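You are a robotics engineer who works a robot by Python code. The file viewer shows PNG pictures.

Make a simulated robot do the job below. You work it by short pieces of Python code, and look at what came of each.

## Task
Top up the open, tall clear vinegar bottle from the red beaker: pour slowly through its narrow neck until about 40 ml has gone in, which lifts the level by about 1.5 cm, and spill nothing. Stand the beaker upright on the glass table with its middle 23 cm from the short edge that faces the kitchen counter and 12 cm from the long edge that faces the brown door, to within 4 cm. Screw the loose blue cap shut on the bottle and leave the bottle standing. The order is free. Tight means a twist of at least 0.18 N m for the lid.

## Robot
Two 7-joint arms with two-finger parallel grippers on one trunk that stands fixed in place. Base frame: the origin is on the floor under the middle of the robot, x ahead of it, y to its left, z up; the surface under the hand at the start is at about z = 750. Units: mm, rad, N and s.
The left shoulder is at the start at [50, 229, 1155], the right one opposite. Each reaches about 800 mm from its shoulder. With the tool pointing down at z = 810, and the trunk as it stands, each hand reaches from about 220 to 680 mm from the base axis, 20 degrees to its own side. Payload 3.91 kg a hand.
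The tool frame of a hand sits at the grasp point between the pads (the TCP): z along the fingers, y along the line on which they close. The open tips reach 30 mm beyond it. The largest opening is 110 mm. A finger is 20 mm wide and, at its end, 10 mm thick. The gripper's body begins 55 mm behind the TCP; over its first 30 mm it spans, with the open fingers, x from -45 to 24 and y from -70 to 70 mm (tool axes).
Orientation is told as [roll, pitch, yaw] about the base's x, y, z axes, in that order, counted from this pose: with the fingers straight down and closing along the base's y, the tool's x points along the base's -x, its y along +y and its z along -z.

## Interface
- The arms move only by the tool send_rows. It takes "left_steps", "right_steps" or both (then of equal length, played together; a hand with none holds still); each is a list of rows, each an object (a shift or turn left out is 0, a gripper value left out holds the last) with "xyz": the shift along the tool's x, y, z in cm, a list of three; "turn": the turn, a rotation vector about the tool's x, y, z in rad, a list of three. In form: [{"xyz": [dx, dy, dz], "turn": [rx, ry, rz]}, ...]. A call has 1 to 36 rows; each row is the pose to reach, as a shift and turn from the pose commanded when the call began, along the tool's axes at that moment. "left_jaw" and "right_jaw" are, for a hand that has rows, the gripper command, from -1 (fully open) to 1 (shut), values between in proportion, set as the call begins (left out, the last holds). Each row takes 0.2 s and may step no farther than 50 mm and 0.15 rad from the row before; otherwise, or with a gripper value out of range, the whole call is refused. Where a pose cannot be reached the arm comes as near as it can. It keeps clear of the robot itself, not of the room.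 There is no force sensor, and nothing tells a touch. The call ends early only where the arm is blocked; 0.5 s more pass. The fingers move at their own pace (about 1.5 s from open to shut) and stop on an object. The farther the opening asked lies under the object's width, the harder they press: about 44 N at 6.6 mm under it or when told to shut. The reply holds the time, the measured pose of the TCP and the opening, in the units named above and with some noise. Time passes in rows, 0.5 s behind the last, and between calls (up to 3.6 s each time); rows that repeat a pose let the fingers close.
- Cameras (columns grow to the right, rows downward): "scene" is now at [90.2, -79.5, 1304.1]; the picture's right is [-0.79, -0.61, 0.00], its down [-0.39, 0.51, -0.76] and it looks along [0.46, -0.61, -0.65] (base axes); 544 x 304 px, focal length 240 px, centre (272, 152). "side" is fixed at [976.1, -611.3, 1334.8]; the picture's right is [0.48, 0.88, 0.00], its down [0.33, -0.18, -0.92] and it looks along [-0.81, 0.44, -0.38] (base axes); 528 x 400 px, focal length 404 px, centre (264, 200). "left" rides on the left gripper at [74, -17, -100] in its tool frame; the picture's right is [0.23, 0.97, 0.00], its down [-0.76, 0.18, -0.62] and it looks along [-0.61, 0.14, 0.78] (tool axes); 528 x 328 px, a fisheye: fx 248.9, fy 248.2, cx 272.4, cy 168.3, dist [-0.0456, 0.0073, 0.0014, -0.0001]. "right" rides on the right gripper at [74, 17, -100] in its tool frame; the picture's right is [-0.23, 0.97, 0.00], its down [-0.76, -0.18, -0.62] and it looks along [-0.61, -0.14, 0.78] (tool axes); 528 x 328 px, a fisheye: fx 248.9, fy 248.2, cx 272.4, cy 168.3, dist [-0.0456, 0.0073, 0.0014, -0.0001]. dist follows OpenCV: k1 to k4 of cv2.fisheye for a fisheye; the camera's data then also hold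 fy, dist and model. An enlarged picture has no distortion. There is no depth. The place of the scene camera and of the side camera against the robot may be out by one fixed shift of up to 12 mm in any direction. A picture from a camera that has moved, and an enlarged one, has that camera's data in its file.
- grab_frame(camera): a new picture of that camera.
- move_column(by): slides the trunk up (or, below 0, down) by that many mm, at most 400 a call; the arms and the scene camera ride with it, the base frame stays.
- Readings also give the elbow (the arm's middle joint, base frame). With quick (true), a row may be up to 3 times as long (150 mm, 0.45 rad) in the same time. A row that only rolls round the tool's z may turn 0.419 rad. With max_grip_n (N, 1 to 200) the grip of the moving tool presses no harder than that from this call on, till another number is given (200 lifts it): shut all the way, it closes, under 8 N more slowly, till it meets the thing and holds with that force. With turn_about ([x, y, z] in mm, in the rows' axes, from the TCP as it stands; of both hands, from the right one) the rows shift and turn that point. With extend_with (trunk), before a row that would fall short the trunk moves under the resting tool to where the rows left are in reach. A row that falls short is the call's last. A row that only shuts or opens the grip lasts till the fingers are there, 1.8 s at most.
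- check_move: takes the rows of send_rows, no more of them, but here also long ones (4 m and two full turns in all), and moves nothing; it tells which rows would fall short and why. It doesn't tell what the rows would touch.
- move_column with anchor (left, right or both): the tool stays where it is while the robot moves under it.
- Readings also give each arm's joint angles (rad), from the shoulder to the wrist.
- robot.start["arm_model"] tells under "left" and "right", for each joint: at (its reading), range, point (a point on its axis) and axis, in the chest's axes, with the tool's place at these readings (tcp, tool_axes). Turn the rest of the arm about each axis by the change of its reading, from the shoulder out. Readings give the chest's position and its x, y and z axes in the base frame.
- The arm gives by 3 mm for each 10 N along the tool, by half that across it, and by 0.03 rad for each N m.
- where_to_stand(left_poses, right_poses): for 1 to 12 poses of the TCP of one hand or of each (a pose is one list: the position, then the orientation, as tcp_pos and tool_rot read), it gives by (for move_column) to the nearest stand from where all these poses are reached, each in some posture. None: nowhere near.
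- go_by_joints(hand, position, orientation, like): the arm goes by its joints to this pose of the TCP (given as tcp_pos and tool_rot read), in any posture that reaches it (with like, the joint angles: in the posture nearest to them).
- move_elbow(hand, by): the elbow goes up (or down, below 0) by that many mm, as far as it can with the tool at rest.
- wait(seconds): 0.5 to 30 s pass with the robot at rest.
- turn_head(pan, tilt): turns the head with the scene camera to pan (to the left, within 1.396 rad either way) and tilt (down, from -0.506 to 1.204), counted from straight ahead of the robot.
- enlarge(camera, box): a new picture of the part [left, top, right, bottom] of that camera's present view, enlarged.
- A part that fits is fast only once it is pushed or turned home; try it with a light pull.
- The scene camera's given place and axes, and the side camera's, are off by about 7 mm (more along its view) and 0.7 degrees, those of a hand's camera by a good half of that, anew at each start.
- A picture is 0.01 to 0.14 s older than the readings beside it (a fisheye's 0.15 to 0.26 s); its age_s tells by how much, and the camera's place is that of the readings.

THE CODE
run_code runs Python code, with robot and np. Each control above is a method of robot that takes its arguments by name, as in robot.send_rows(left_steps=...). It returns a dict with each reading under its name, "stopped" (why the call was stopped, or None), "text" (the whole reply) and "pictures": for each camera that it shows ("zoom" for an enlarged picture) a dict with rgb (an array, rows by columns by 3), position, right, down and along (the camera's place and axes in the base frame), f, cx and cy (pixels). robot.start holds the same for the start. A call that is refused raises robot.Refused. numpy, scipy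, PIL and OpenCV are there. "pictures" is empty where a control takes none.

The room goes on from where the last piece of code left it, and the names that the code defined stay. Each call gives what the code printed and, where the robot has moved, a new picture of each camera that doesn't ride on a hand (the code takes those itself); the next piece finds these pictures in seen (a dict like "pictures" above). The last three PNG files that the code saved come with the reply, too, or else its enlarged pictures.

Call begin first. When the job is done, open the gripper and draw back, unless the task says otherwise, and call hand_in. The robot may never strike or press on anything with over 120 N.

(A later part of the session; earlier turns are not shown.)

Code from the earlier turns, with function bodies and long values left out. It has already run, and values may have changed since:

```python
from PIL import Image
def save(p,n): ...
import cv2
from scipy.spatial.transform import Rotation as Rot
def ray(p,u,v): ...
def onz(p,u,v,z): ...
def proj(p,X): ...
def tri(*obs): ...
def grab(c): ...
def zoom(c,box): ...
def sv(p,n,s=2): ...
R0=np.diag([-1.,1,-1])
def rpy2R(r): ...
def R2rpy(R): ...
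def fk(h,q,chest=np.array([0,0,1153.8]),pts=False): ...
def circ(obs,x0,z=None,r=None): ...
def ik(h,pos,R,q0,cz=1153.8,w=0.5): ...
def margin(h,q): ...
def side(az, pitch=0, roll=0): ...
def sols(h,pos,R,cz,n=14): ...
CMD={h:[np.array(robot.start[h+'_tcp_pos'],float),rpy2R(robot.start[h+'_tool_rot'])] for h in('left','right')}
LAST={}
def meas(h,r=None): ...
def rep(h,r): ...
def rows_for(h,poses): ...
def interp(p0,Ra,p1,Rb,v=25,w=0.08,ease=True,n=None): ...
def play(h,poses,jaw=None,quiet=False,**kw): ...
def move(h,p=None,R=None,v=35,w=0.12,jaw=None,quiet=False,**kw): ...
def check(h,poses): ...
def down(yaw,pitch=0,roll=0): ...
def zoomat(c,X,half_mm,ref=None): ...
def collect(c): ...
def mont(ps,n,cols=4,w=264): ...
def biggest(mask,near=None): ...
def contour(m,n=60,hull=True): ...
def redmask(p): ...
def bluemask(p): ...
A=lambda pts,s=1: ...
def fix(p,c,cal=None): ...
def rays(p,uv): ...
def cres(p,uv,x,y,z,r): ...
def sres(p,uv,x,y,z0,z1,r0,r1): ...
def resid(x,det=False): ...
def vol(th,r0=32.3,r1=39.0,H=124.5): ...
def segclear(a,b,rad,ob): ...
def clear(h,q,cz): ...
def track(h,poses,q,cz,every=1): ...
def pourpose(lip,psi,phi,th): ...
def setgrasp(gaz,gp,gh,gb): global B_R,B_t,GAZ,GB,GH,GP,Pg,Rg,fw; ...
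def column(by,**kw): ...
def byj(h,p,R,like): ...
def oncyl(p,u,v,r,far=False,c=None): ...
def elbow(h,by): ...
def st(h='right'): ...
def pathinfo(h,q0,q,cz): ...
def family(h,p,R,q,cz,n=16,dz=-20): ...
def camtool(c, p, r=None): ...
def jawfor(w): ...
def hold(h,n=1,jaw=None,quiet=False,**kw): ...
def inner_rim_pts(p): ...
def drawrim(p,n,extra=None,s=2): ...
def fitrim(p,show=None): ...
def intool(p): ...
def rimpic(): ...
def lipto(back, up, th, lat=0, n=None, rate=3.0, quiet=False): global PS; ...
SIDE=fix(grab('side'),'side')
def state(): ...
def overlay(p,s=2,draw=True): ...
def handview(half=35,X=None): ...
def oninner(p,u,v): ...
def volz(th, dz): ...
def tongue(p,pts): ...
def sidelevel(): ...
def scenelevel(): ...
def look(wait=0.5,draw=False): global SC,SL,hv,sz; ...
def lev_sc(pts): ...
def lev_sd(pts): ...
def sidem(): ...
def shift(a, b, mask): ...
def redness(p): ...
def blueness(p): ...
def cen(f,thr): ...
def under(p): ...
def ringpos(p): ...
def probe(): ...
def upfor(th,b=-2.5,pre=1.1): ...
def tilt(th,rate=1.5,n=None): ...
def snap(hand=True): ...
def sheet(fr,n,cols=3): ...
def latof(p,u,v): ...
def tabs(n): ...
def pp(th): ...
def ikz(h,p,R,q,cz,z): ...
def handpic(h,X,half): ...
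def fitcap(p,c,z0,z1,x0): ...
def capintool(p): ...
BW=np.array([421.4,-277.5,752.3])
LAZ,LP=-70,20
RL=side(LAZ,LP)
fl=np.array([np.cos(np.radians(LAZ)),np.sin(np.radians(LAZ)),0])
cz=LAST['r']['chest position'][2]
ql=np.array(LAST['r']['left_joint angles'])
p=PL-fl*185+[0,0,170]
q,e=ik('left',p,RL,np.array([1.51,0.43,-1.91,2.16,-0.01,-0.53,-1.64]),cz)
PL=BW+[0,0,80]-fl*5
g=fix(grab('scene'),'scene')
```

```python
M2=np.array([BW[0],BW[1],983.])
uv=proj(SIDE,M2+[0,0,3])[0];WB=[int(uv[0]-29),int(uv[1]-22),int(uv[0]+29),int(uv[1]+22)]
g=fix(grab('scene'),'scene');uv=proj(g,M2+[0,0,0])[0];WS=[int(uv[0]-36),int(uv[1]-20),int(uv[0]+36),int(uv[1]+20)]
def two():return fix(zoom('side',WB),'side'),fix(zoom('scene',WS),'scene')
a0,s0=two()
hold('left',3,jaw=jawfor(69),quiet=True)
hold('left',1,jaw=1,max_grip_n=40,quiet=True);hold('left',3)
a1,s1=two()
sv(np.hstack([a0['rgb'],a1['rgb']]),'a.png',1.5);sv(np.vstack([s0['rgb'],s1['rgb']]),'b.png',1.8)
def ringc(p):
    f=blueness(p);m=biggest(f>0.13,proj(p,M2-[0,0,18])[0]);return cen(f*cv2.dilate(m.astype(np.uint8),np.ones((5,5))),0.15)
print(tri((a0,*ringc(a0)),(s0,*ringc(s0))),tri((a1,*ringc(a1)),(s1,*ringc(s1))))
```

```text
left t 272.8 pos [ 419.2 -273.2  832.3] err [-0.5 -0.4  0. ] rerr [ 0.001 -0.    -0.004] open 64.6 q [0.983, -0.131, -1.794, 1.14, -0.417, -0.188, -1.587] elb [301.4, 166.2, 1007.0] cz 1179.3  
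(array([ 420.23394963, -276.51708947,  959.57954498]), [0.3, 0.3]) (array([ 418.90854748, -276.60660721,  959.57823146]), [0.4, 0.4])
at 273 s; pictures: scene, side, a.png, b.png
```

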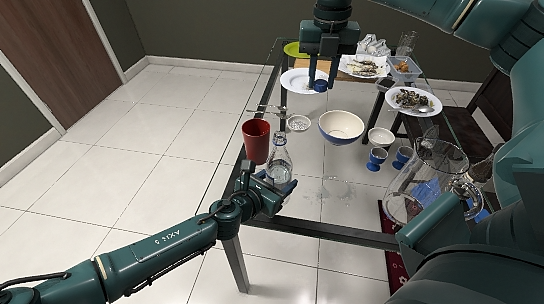

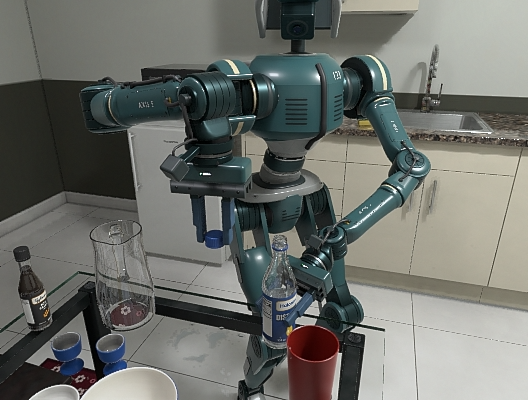

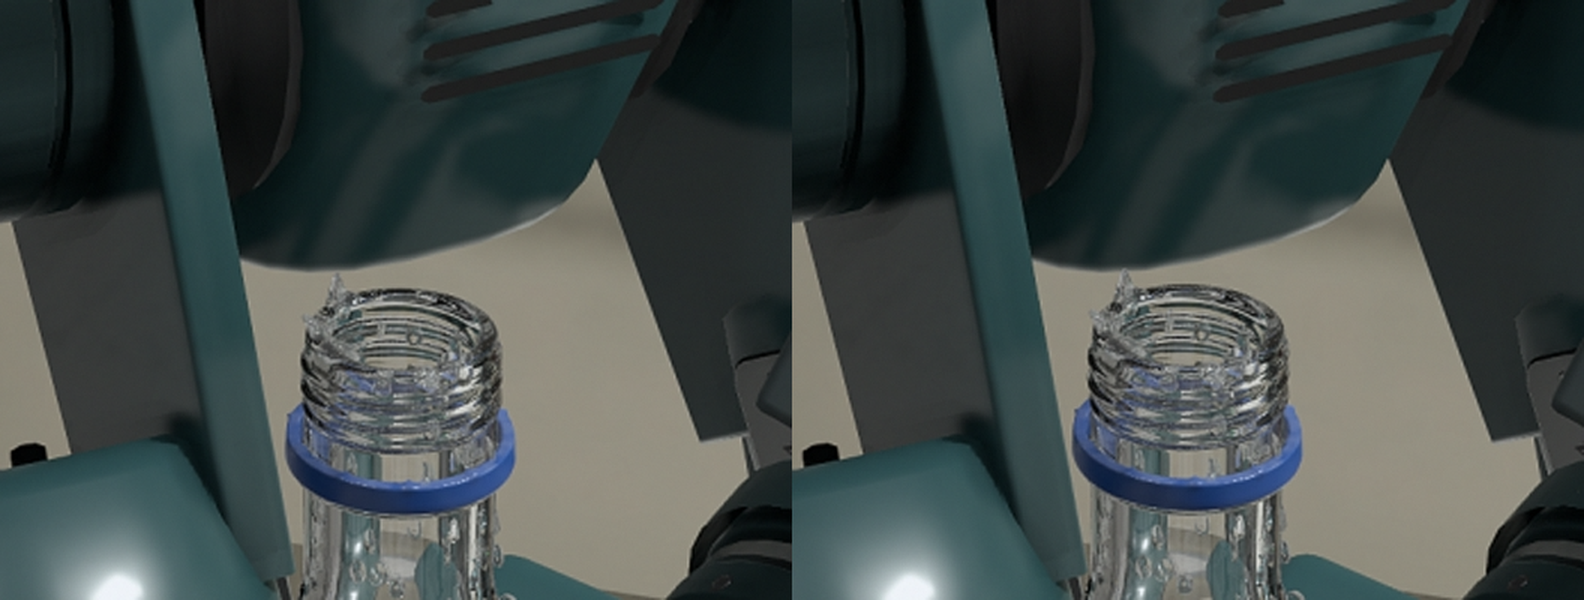

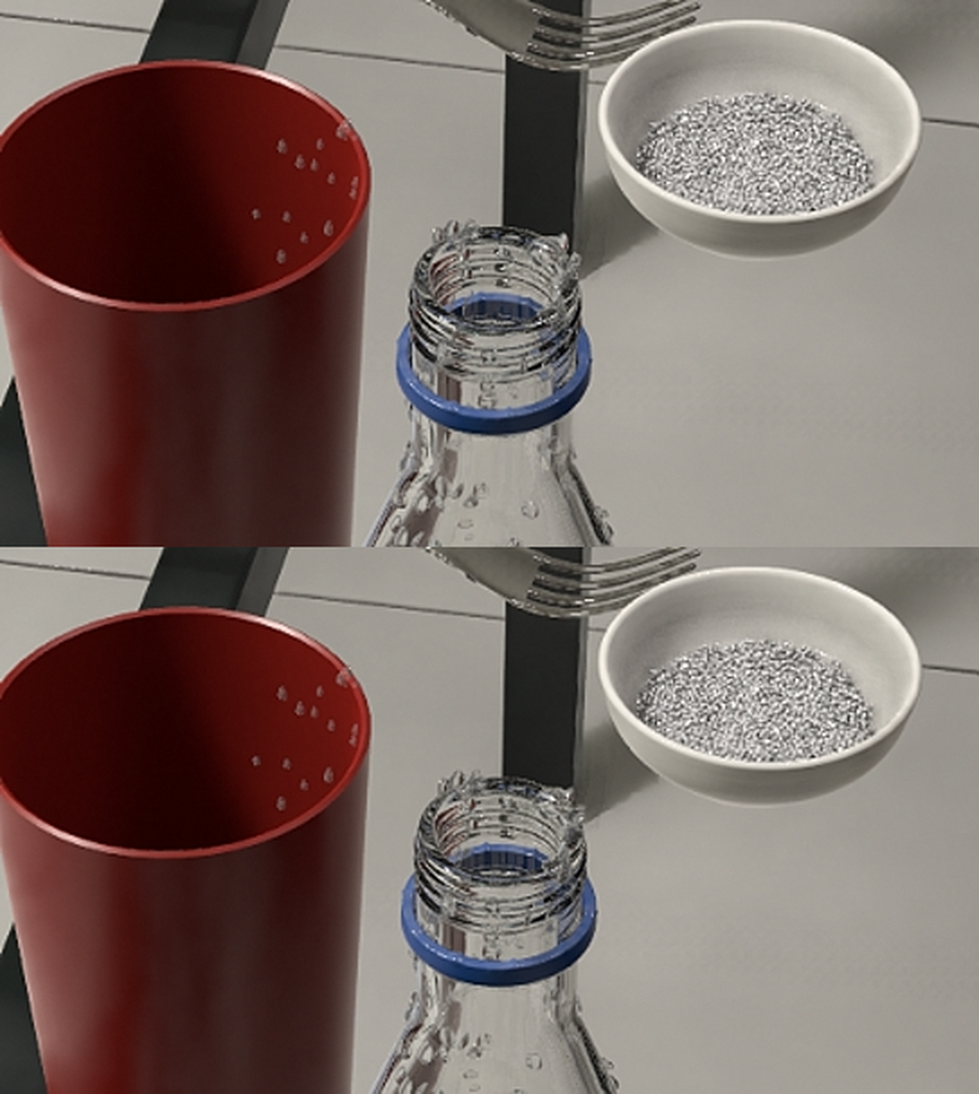

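```python
M2=np.array([420.1,-277.6,983.])
AZ0=20;Rs=side(AZ0,90)
move('right',[M2[0],M2[1],1050],Rs,v=25);print(st())
move('right',[M2[0],M2[1],1022],Rs,v=6)
LAST['r']=robot.wait(seconds=0.5)
HB2=[235,70,315,150]
k3=zoom('right',HB2);a1,s1=two()
def circ_pts(c,r,n=48):t=np.linspace(0,2*np.pi,n,endpoint=False);return np.array(c)+r*np.stack([np.cos(t),np.sin(t),0*t],1)
def draw(p,sets,s=2):
    im=cv2.resize(p['rgb'],None,fx=s,fy=s,interpolation=cv2.INTER_CUBIC)
    for P,col in sets:
        for u,v in proj(p,P)*s:cv2.circle(im,(int(u),int(v)),2,col,-1)
    return im
tp,tR=meas('right')
sv(draw(intool(k3),[(circ_pts([0,0,33],15.5),(0,255,0)),(circ_pts([0,0,tp[2]-963.5],15.7),(255,255,0))]),'a.png',1)
sets=[(circ_pts(M2-[0,0,19.5],15.7),(255,255,0)),(circ_pts([M2[0],M2[1],tp[2]-33],15.5),(0,255,0))]
sv(draw(a1,sets),'b.png',1);sv(draw(s1,sets),'c.png',1)
```

```text
right t 276.0 pos [ 419.5 -278.4 1050.5] err [-0.6 -0.8  0.5] rerr [-0.     0.001  0.001] open 30.7 q [1.672, 1.08, -1.499, 1.944, 1.674, -1.702, -2.618] elb [212.2, -492.2, 1198.7] cz 1182.0  
{'jug': 175, 'handle': 189, 'bottle': 104, 'soy': 272, 'beaker': 231, 'tab': 338}
right t 277.5 pos [ 418.6 -278.9 1022.9] err [-1.5 -1.3  0.9] rerr [-0.     0.001 -0.   ] open 30.7 q [1.614, 1.091, -1.52, 1.96, 1.623, -1.646, -2.618] elb [211.1, -494.4, 1188.6] cz 1182.0
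at 278 s; pictures: scene, side, a.png, b.png, c.png
```

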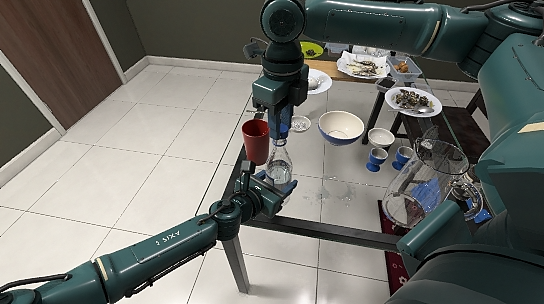

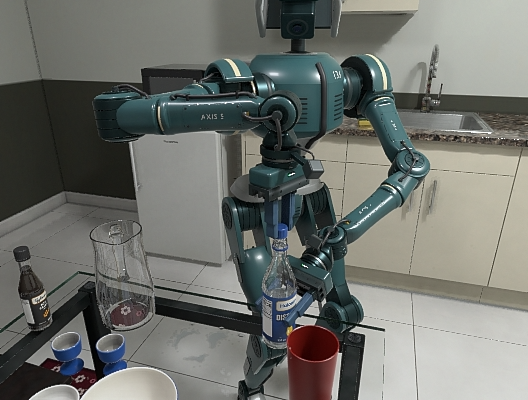

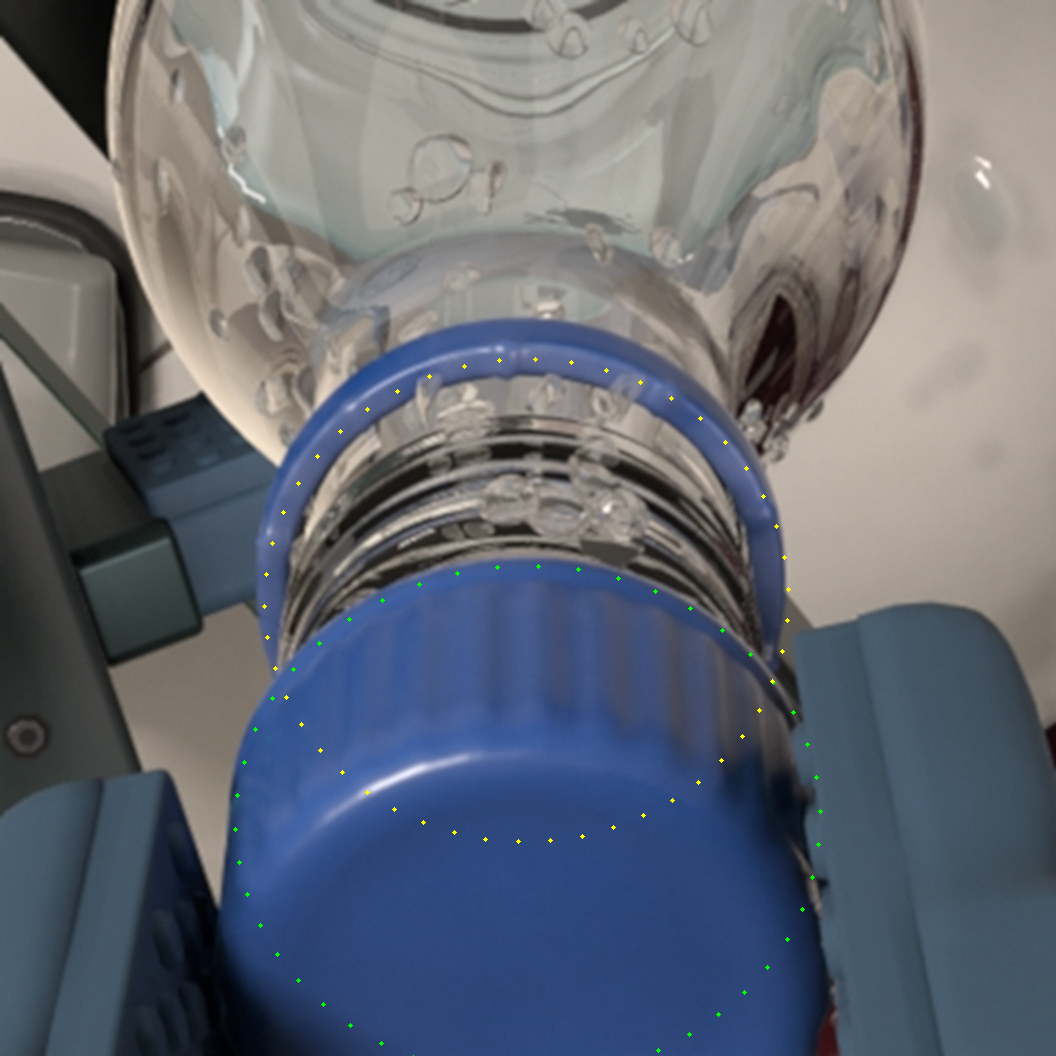

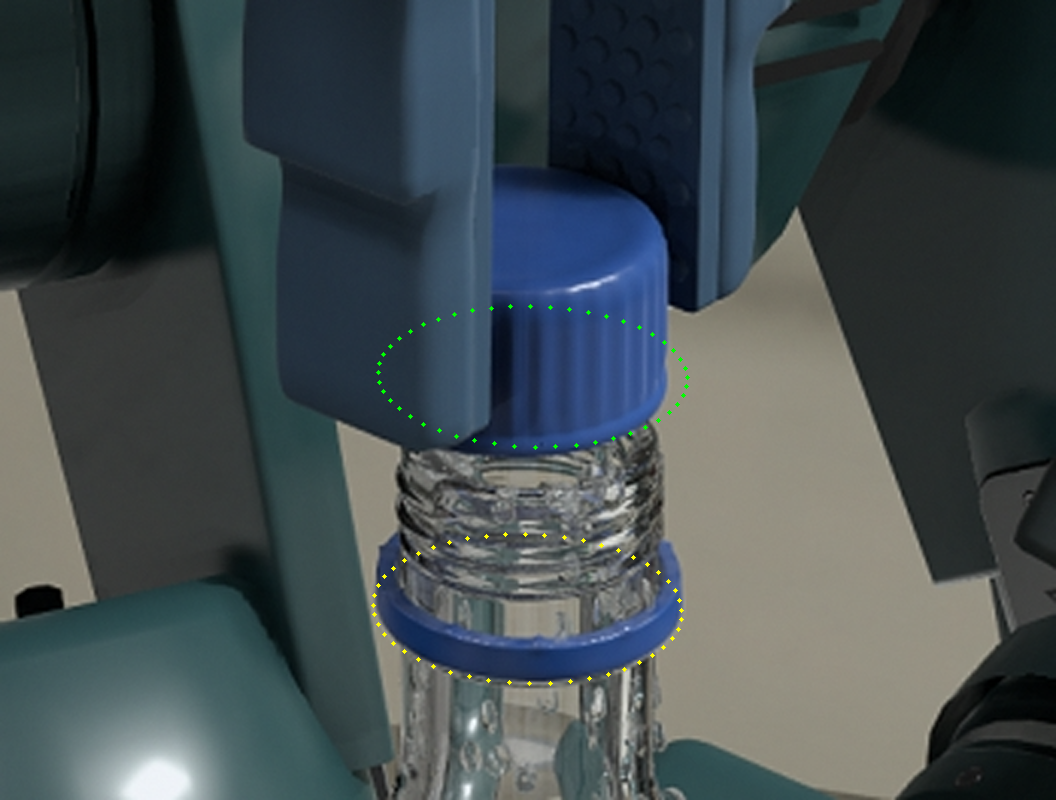

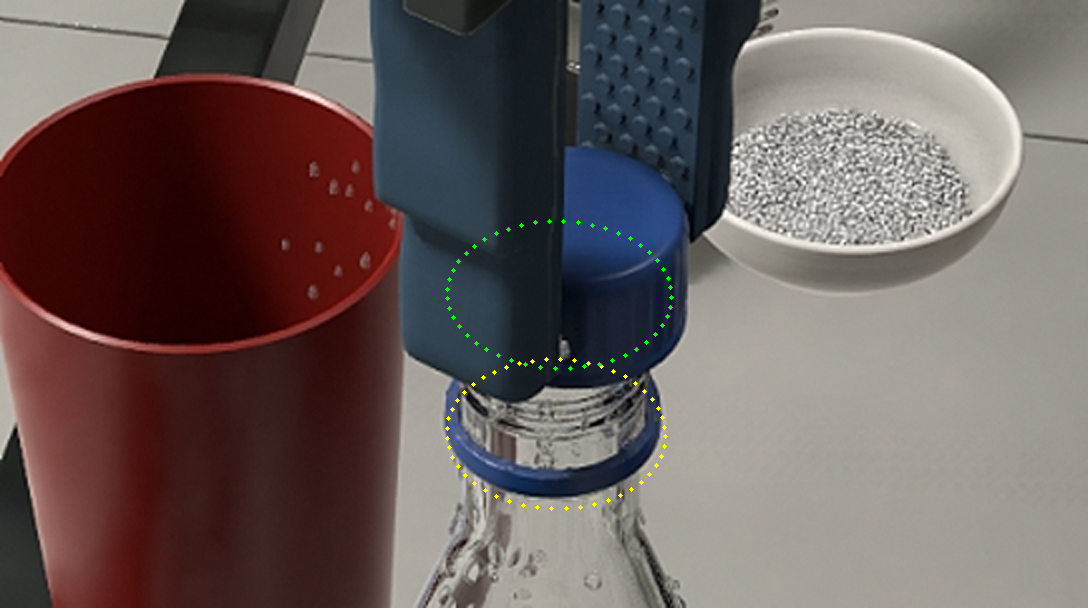

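```python
CX=np.array([M2[0]+2.87,M2[1]+1.04])
move('right',[CX[0],CX[1],1022],Rs,v=1.5)
def align():
    global k3,a1,s1
    LAST['r']=robot.wait(seconds=0.5);k3=zoom('right',HB2);a1,s1=two();tp,tR=meas('right')
    sv(draw(intool(k3),[(circ_pts([0,0,33],15.5),(0,255,0)),(circ_pts([0,0,tp[2]-963.5],15.7),(255,255,0))]),'a.png',1)
    sets=[(circ_pts(M2-[0,0,19.5],15.7),(255,255,0)),(circ_pts([M2[0],M2[1],tp[2]-33],15.5),(0,255,0))]
    sv(draw(a1,sets),'b.png',1);sv(draw(s1,sets),'c.png',1)
align()
```

```text
right t 279.2 pos [ 421.7 -276.5 1021.8] err [-1.3  0.1 -0.2] rerr [-0.     0.001 -0.   ] open 30.7 q [1.614, 1.079, -1.52, 1.946, 1.623, -1.646, -2.618] elb [215.0, -493.0, 1187.6] cz 1182.0
at 280 s; pictures: scene, side, a.png, b.png, c.png
```

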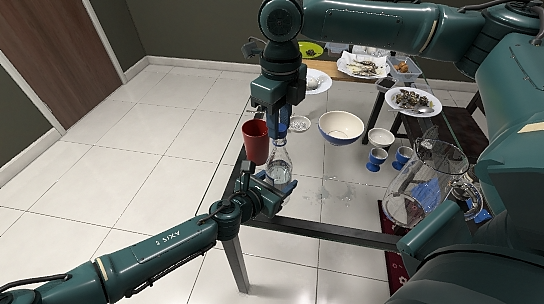

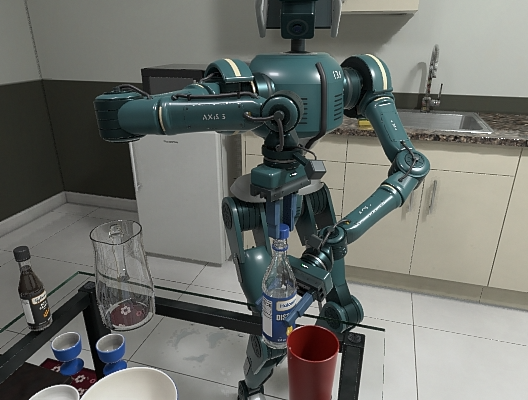

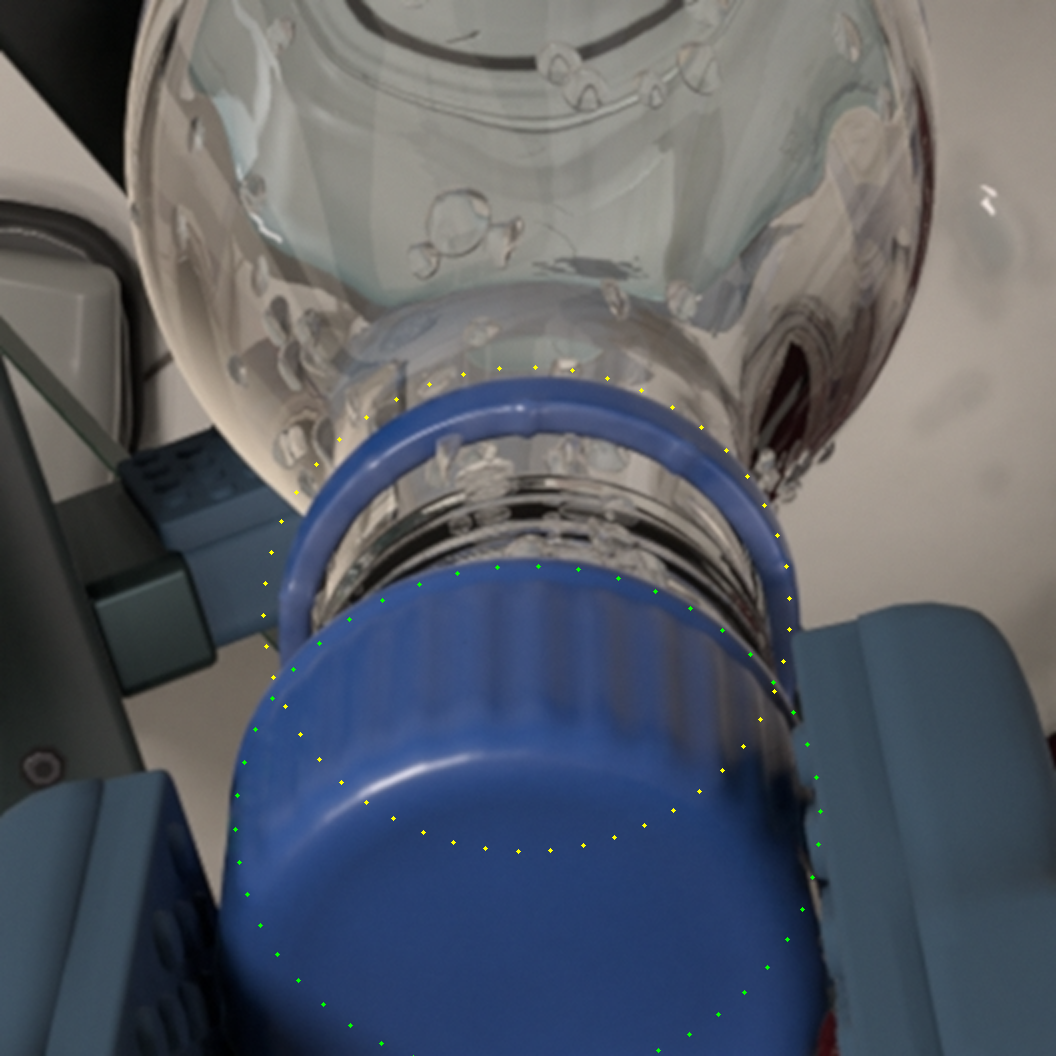

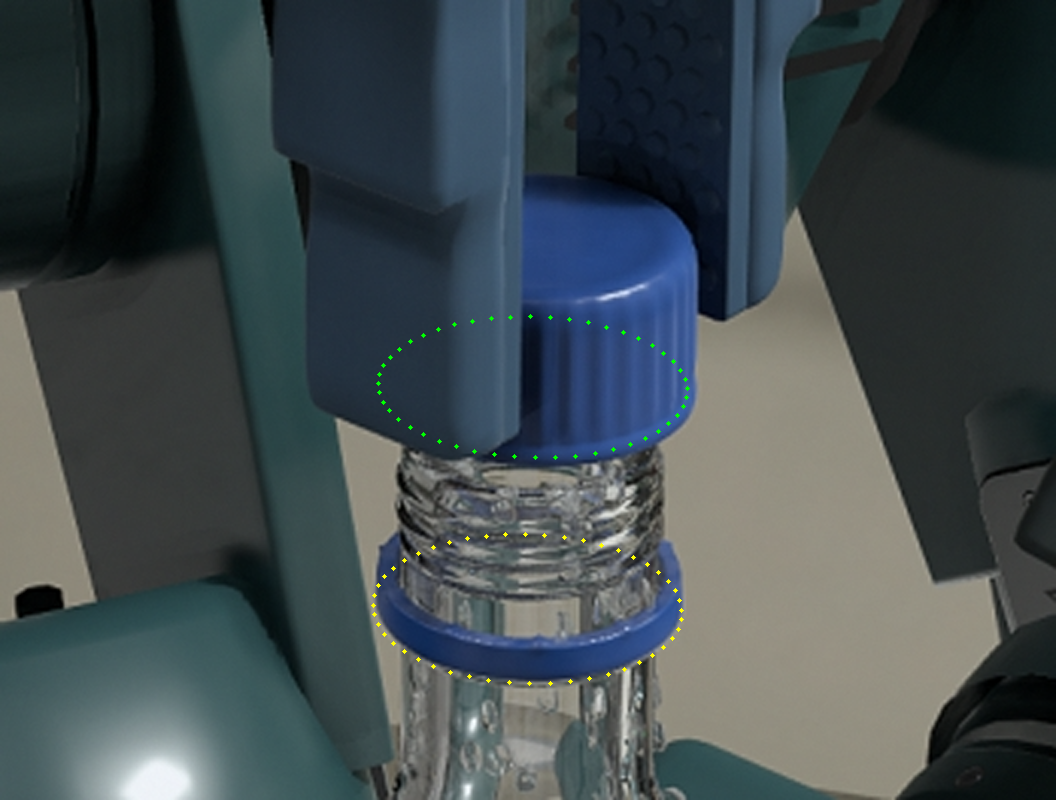

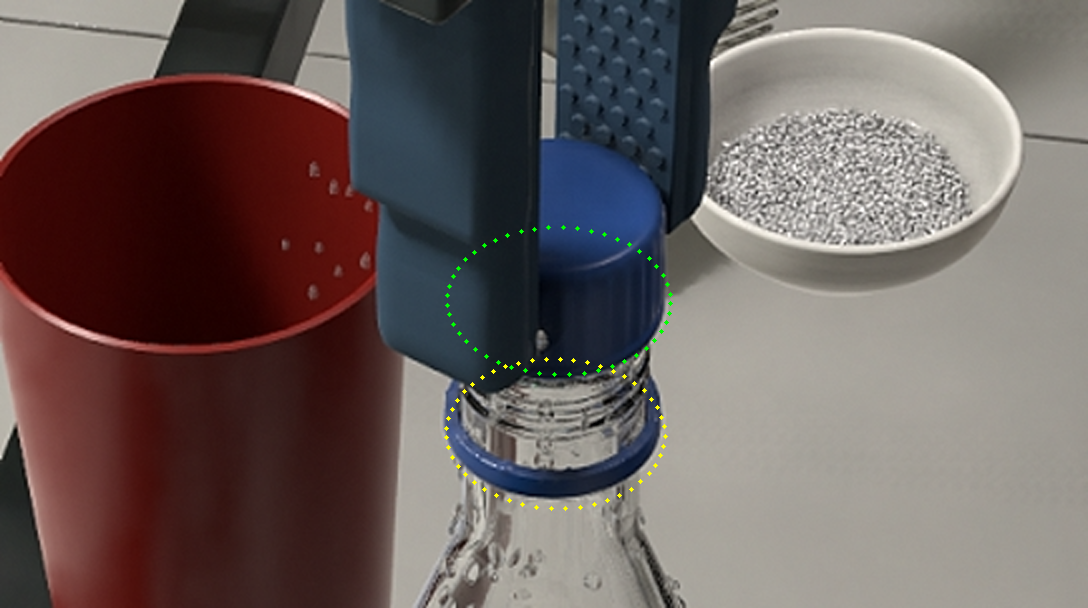

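```python
CX=CX+[0.34,-0.94]
def capz():
    # cap top's far edge in the side picture, as a height change
    p=fix(zoom('side',WB),'side');f=blueness(p);return p
ims=[];hs=[]
for z in(1018,1013,1008,1005):
    move('right',[CX[0],CX[1],z],Rs,v=1.5);LAST['r']=robot.wait(seconds=0.5)
    ims.append(zoom('side',WB)['rgb']);hs.append(zoom('right',HB2))
Image.fromarray(np.vstack([np.hstack(ims[:2]),np.hstack(ims[2:])])).save('a.png');mont(hs,'b.png',2,528)
```

```text
right t 281.0 pos [ 422.9 -277.4 1017.4] err [-0.4  0.1 -0.6] rerr [-0.     0.001 -0.   ] open 30.7 q [1.606, 1.082, -1.524, 1.946, 1.614, -1.637, -2.623] elb [215.4, -494.2, 1184.5] cz 1182.0  
right t 283.0 pos [ 421.2 -277.5 1013.2] err [-2.1  0.   0.2] rerr [-0.     0.001 -0.   ] open 30.7 q [1.595, 1.082, -1.527, 1.951, 1.606, -1.627, -2.62] elb [211.3, -494.9, 1185.9] cz 1182.0  
right t 284.9 pos [ 423.2 -278.2 1008.6] err [-0.1 -0.7  0.6] rerr [-0.     0.001 -0.   ] open 30.7 q [1.585, 1.082, -1.531, 1.948, 1.595, -1.616, -2.623] elb [212.1, -494.3, 1184.9] cz 1182.0  
right t 286.2 pos [ 421.6 -278.7 1007.2] err [-1.7 -1.2  2.2] rerr [ 0.002 -0.    -0.   ] open 30.7 q [1.58, 1.087, -1.531, 1.951, 1.593, -1.611, -2.625] elb [210.6, -494.2, 1184.9] cz 1182.0
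at 287 s; pictures: scene, side, a.png, b.png
```

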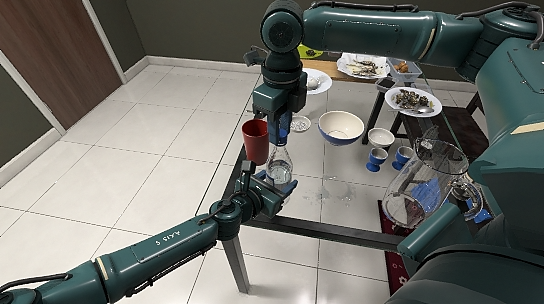

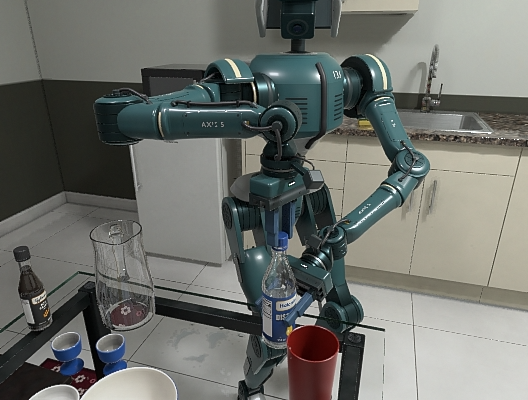

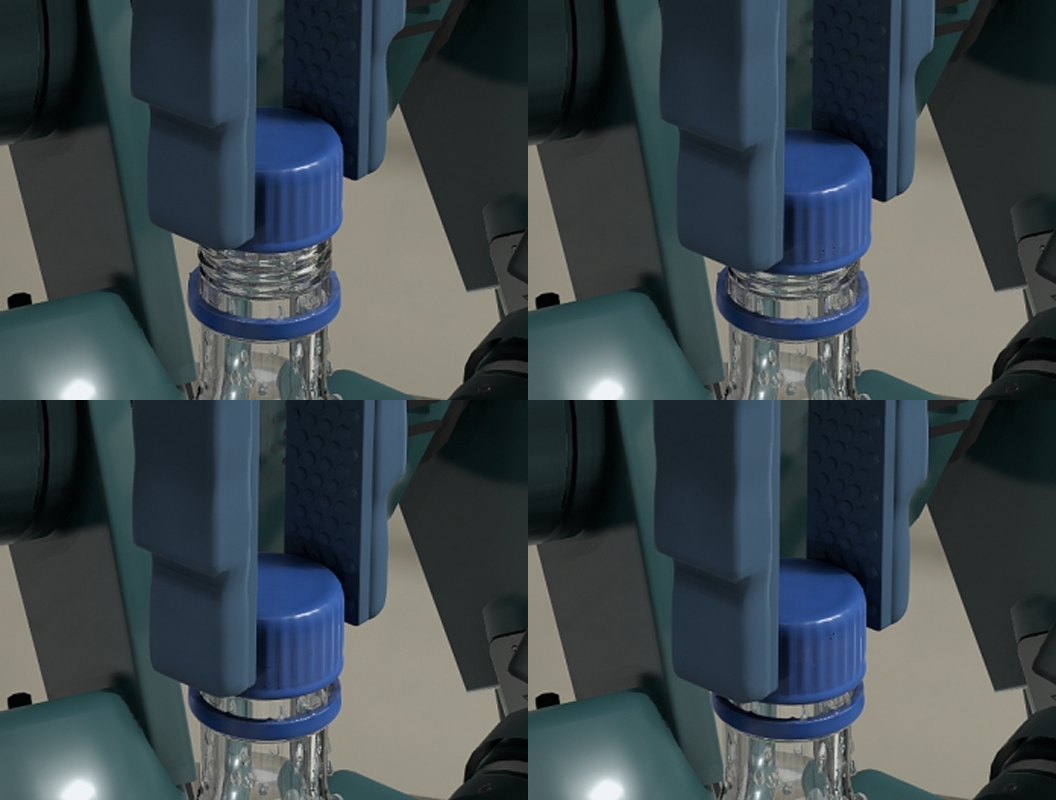

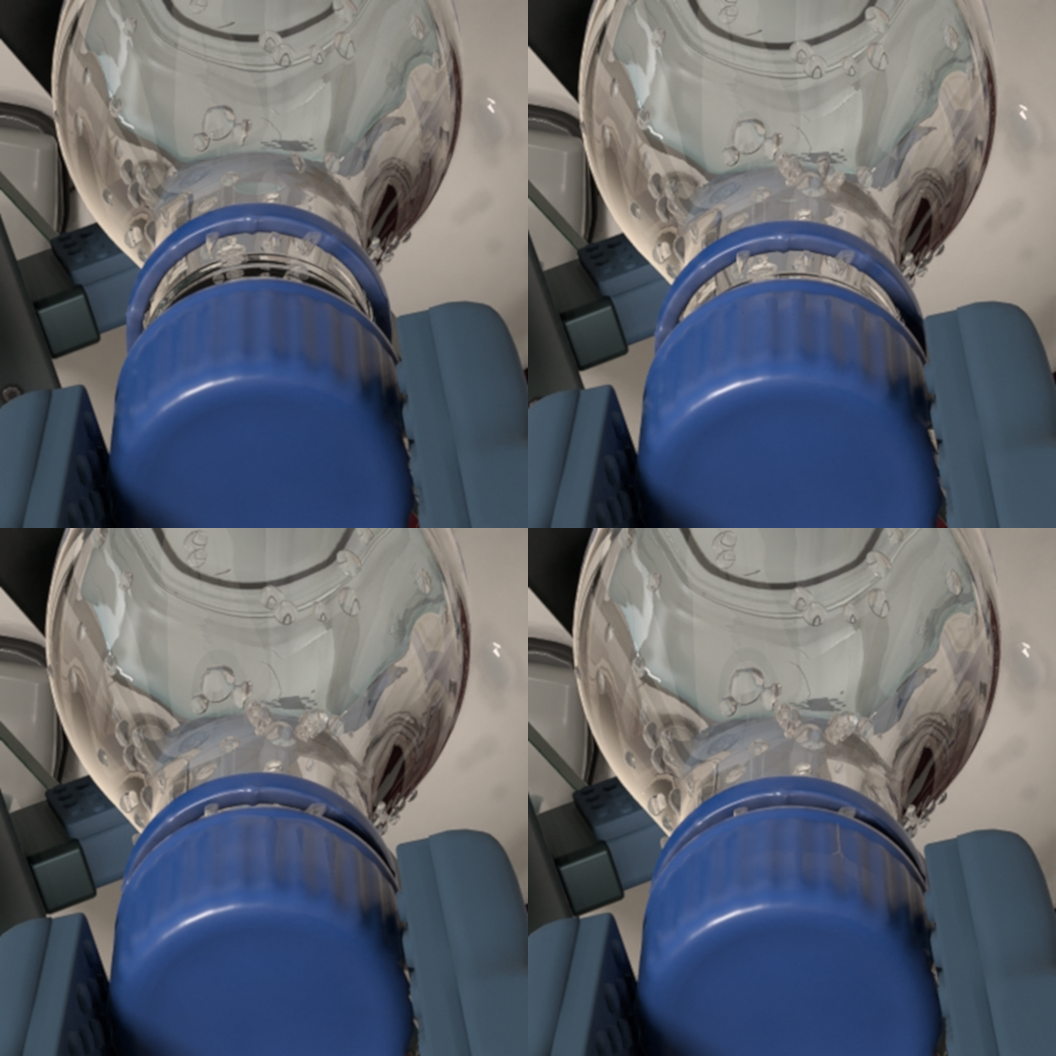

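```python
from scipy.ndimage import map_coordinates
def ribs(p,zc=27):
    q=intool(p);a=np.radians(np.linspace(-50,50,401));I=p['rgb'].astype(float).sum(2);v=0
    for dz in(-2,0,2):
        uv=proj(q,np.stack([15.4*np.cos(a),15.4*np.sin(a),np.full(len(a),zc+dz)],1));v=v+map_coordinates(I,[uv[:,1],uv[:,0]],order=1)
    v=v-cv2.GaussianBlur(v[None],(0,0),25)[0];return a,v*np.hanning(len(a))
a_,v_=ribs(hs[-1]);ns=np.arange(24,60);amp=[abs((v_*np.exp(-1j*n*a_)).sum()) for n in ns];NR=ns[np.argmax(amp)];print('ribs',NR)
def phase(p):a,v=ribs(p);return round(float(np.degrees(np.angle((v*np.exp(-1j*NR*a)).sum()))/NR),2)
LBOX=[190,130,330,230]
L0=zoom('left',LBOX)
def gray(p):return p['rgb'].astype(np.float32).mean(2)
def labshift():
    p=zoom('left',LBOX);m=np.zeros((528,528));m[200:420,90:400]=1;return shift(gray(L0),gray(p),m).round(1)
ANG=0;Z0=1005.0;SEQ=[]
def turn(to,z=None,step=8):
    global ANG
    n=max(2,int(np.ceil(abs(to-ANG)/step)));z=CMD['right'][0][2] if z is None else z;z0=CMD['right'][0][2]
    ps=[(np.array([CX[0],CX[1],z0+(z-z0)*i/n]),side(AZ0-(ANG+(to-ANG)*i/n),90)) for i in range(1,n+1)]
    r=play('right',ps,quiet=True);ANG=to;h=zoom('right',HB2);s=zoom('side',WB);SEQ.append((to,h,s));tp,tR=meas('right')
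    print(to,'pos',tp,'rerr',Rot.from_matrix(tR@CMD['right'][1].T).as_rotvec().round(3),'q7',r['right_joint angles'][6],'open',r['right_opening'],'phase',phase(h),'label',labshift(),'lrot',r['left_tool_rot'])
print(phase(hs[-1]),phase(hs[0]))
for a in(30,60,90,120,150,180):turn(a,Z0-3.0*a/360)
mont([x[1] for x in SEQ],'a.png',3,440);ims=[x[2]['rgb'] for x in SEQ];Image.fromarray(np.vstack([np.hstack(ims[:3]),np.hstack(ims[3:])])).save('b.png');sv(L0,'c.png',1)
```

```text
ribs 27
0.73 0.92
30 pos [ 421.7 -278.8 1006.8] rerr [ 0.003 -0.001 -0.   ] q7 -2.103 open 30.7 phase -1.55 label [-0. -0.] lrot [-0.003, 1.223, 1.912]
60 pos [ 421.4 -279.6 1005.6] rerr [-0.001 -0.002  0.002] q7 -1.581 open 30.7 phase -3.75 label [-0. -0.] lrot [0.001, 1.225, 1.915]
90 pos [ 421.7 -279.4 1005.3] rerr [-0.004 -0.003 -0.003] q7 -1.052 open 30.6 phase -2.22 label [-0.1  0. ] lrot [0.008, 1.224, 1.924]
120 pos [ 421.6 -278.9 1005.5] rerr [-0.006  0.001 -0.005] q7 -0.524 open 30.6 phase -2.54 label [-0.2  0. ] lrot [0.01, 1.226, 1.926]
150 pos [ 421.3 -279.2 1005.2] rerr [-0.006  0.001 -0.004] q7 -0.002 open 30.6 phase -3.47 label [-0.2  0. ] lrot [0.01, 1.223, 1.926]
180 pos [ 421.2 -278.2 1004.8] rerr [-0.005  0.002 -0.001] q7 0.52 open 30.6 phase -4.78 label [-0.2  0. ] lrot [0.014, 1.22, 1.928]
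at 296 s; pictures: scene, side, a.png, b.png, c.png
```

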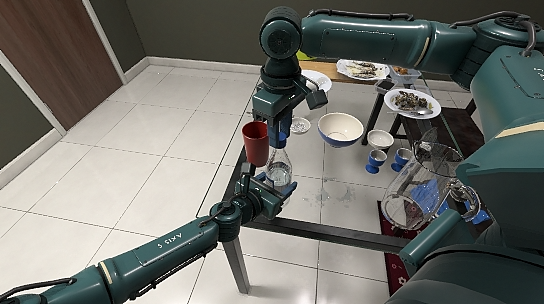

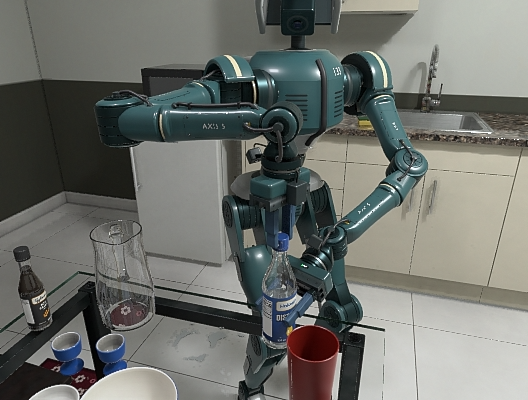

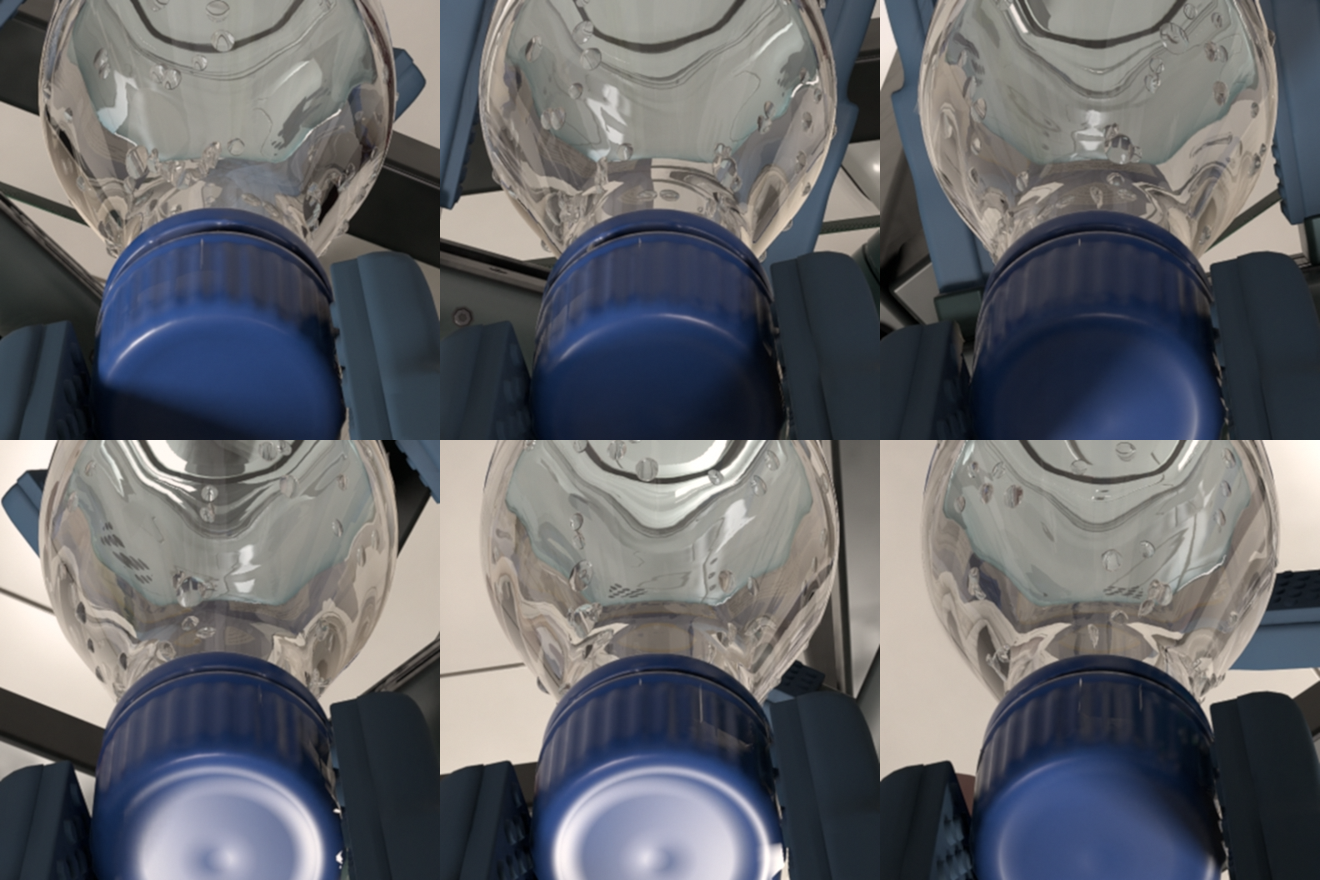

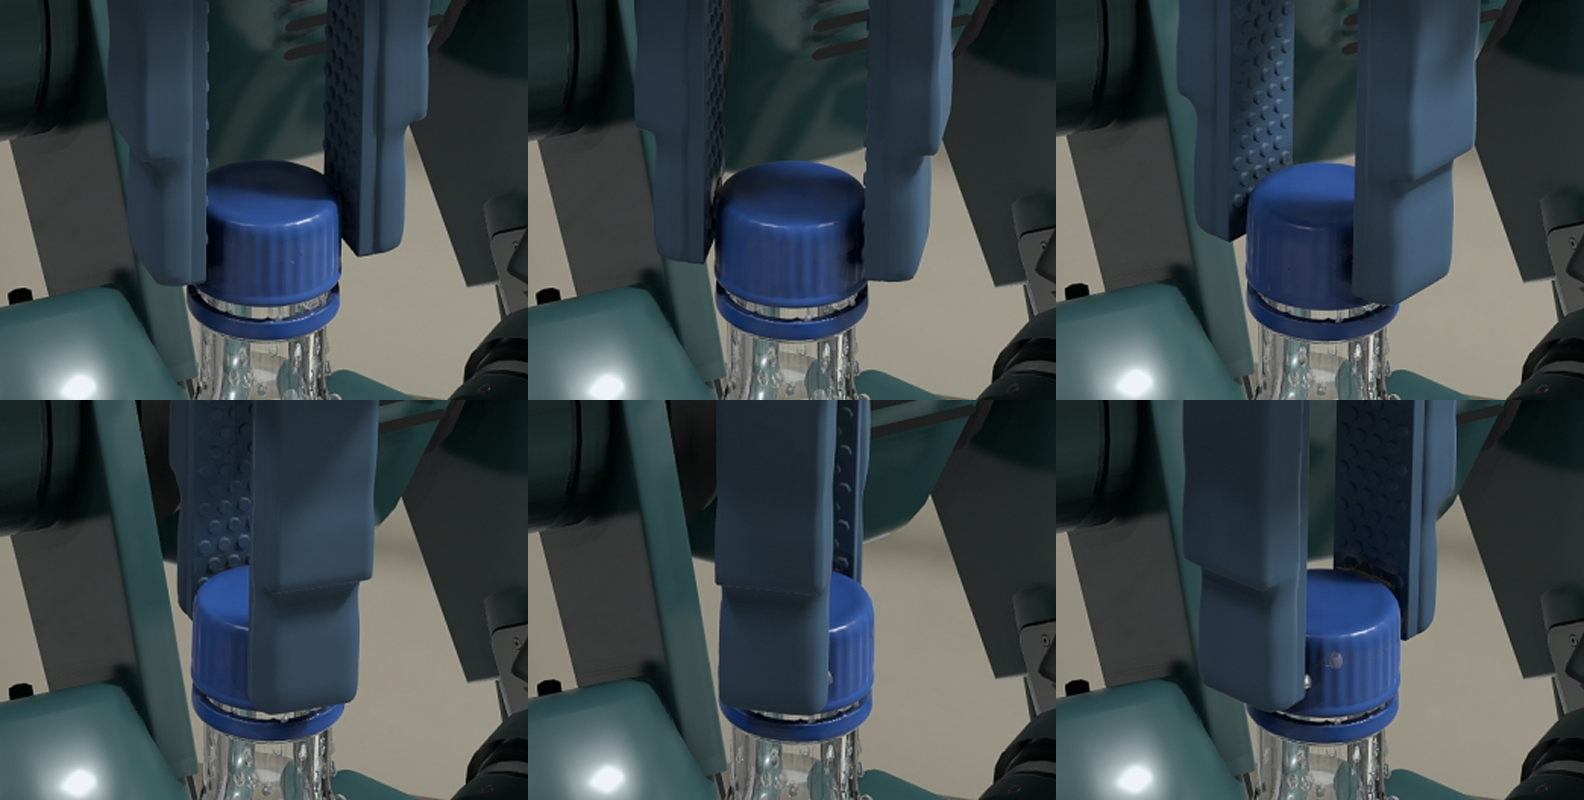

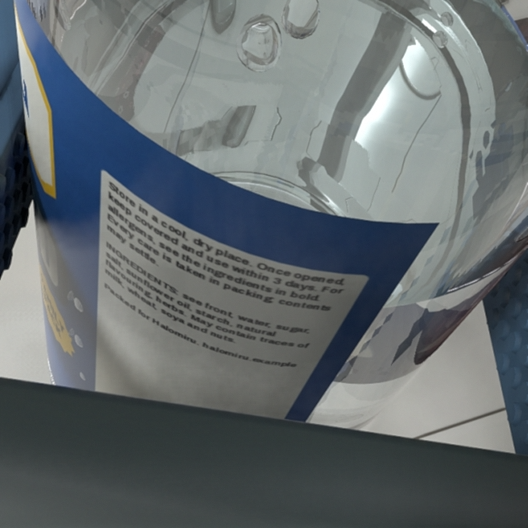

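```python
SEQ=[]
for a in(205,230,255,275,295,312):turn(a,Z0-3.3*a/360,step=6)
def crop(h):return h['rgb'][230:440,100:430]
Image.fromarray(np.vstack([np.hstack([cv2.resize(crop(x[1]),None,fx=1.6,fy=1.6) for x in SEQ[i:i+3]]) for i in(0,3)])).save('a.png')
ims=[x[2]['rgb'] for x in SEQ];Image.fromarray(np.vstack([np.hstack(ims[:3]),np.hstack(ims[3:])])).save('b.png')
```

```text
205 pos [ 421.6 -278.  1004.6] rerr [-0.003  0.008 -0.003] q7 0.955 open 30.6 phase 5.59 label [-0.2 -0. ] lrot [0.017, 1.222, 1.933]
230 pos [ 420.5 -278.  1004.5] rerr [-0.005  0.003 -0.002] q7 1.396 open 30.6 phase -2.74 label [-0.2 -0. ] lrot [0.001, 1.222, 1.917]
255 pos [ 421.  -278.1 1004.2] rerr [-0.004  0.009  0.005] q7 1.82 open 30.6 phase -5.26 label [-0.2 -0. ] lrot [-0.001, 1.22, 1.915]
275 pos [ 421.9 -277.3 1004. ] rerr [-0.006  0.003  0.016] q7 2.161 open 30.7 phase -1.8 label [-0.2 -0. ] lrot [0.005, 1.222, 1.912]
295 pos [ 422.1 -277.8 1004.1] rerr [-0.004  0.001  0.02 ] q7 2.505 open 31.0 phase -4.57 label [-1.3  1.5] lrot [0.016, 1.224, 1.917]
312 pos [ 422.8 -278.7 1002.6] rerr [0.003 0.002 0.016] q7 2.803 open 31.0 phase 1.06 label [-1.2  1.5] lrot [0.007, 1.22, 1.908]
at 306 s; pictures: scene, side, a.png, b.png
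```

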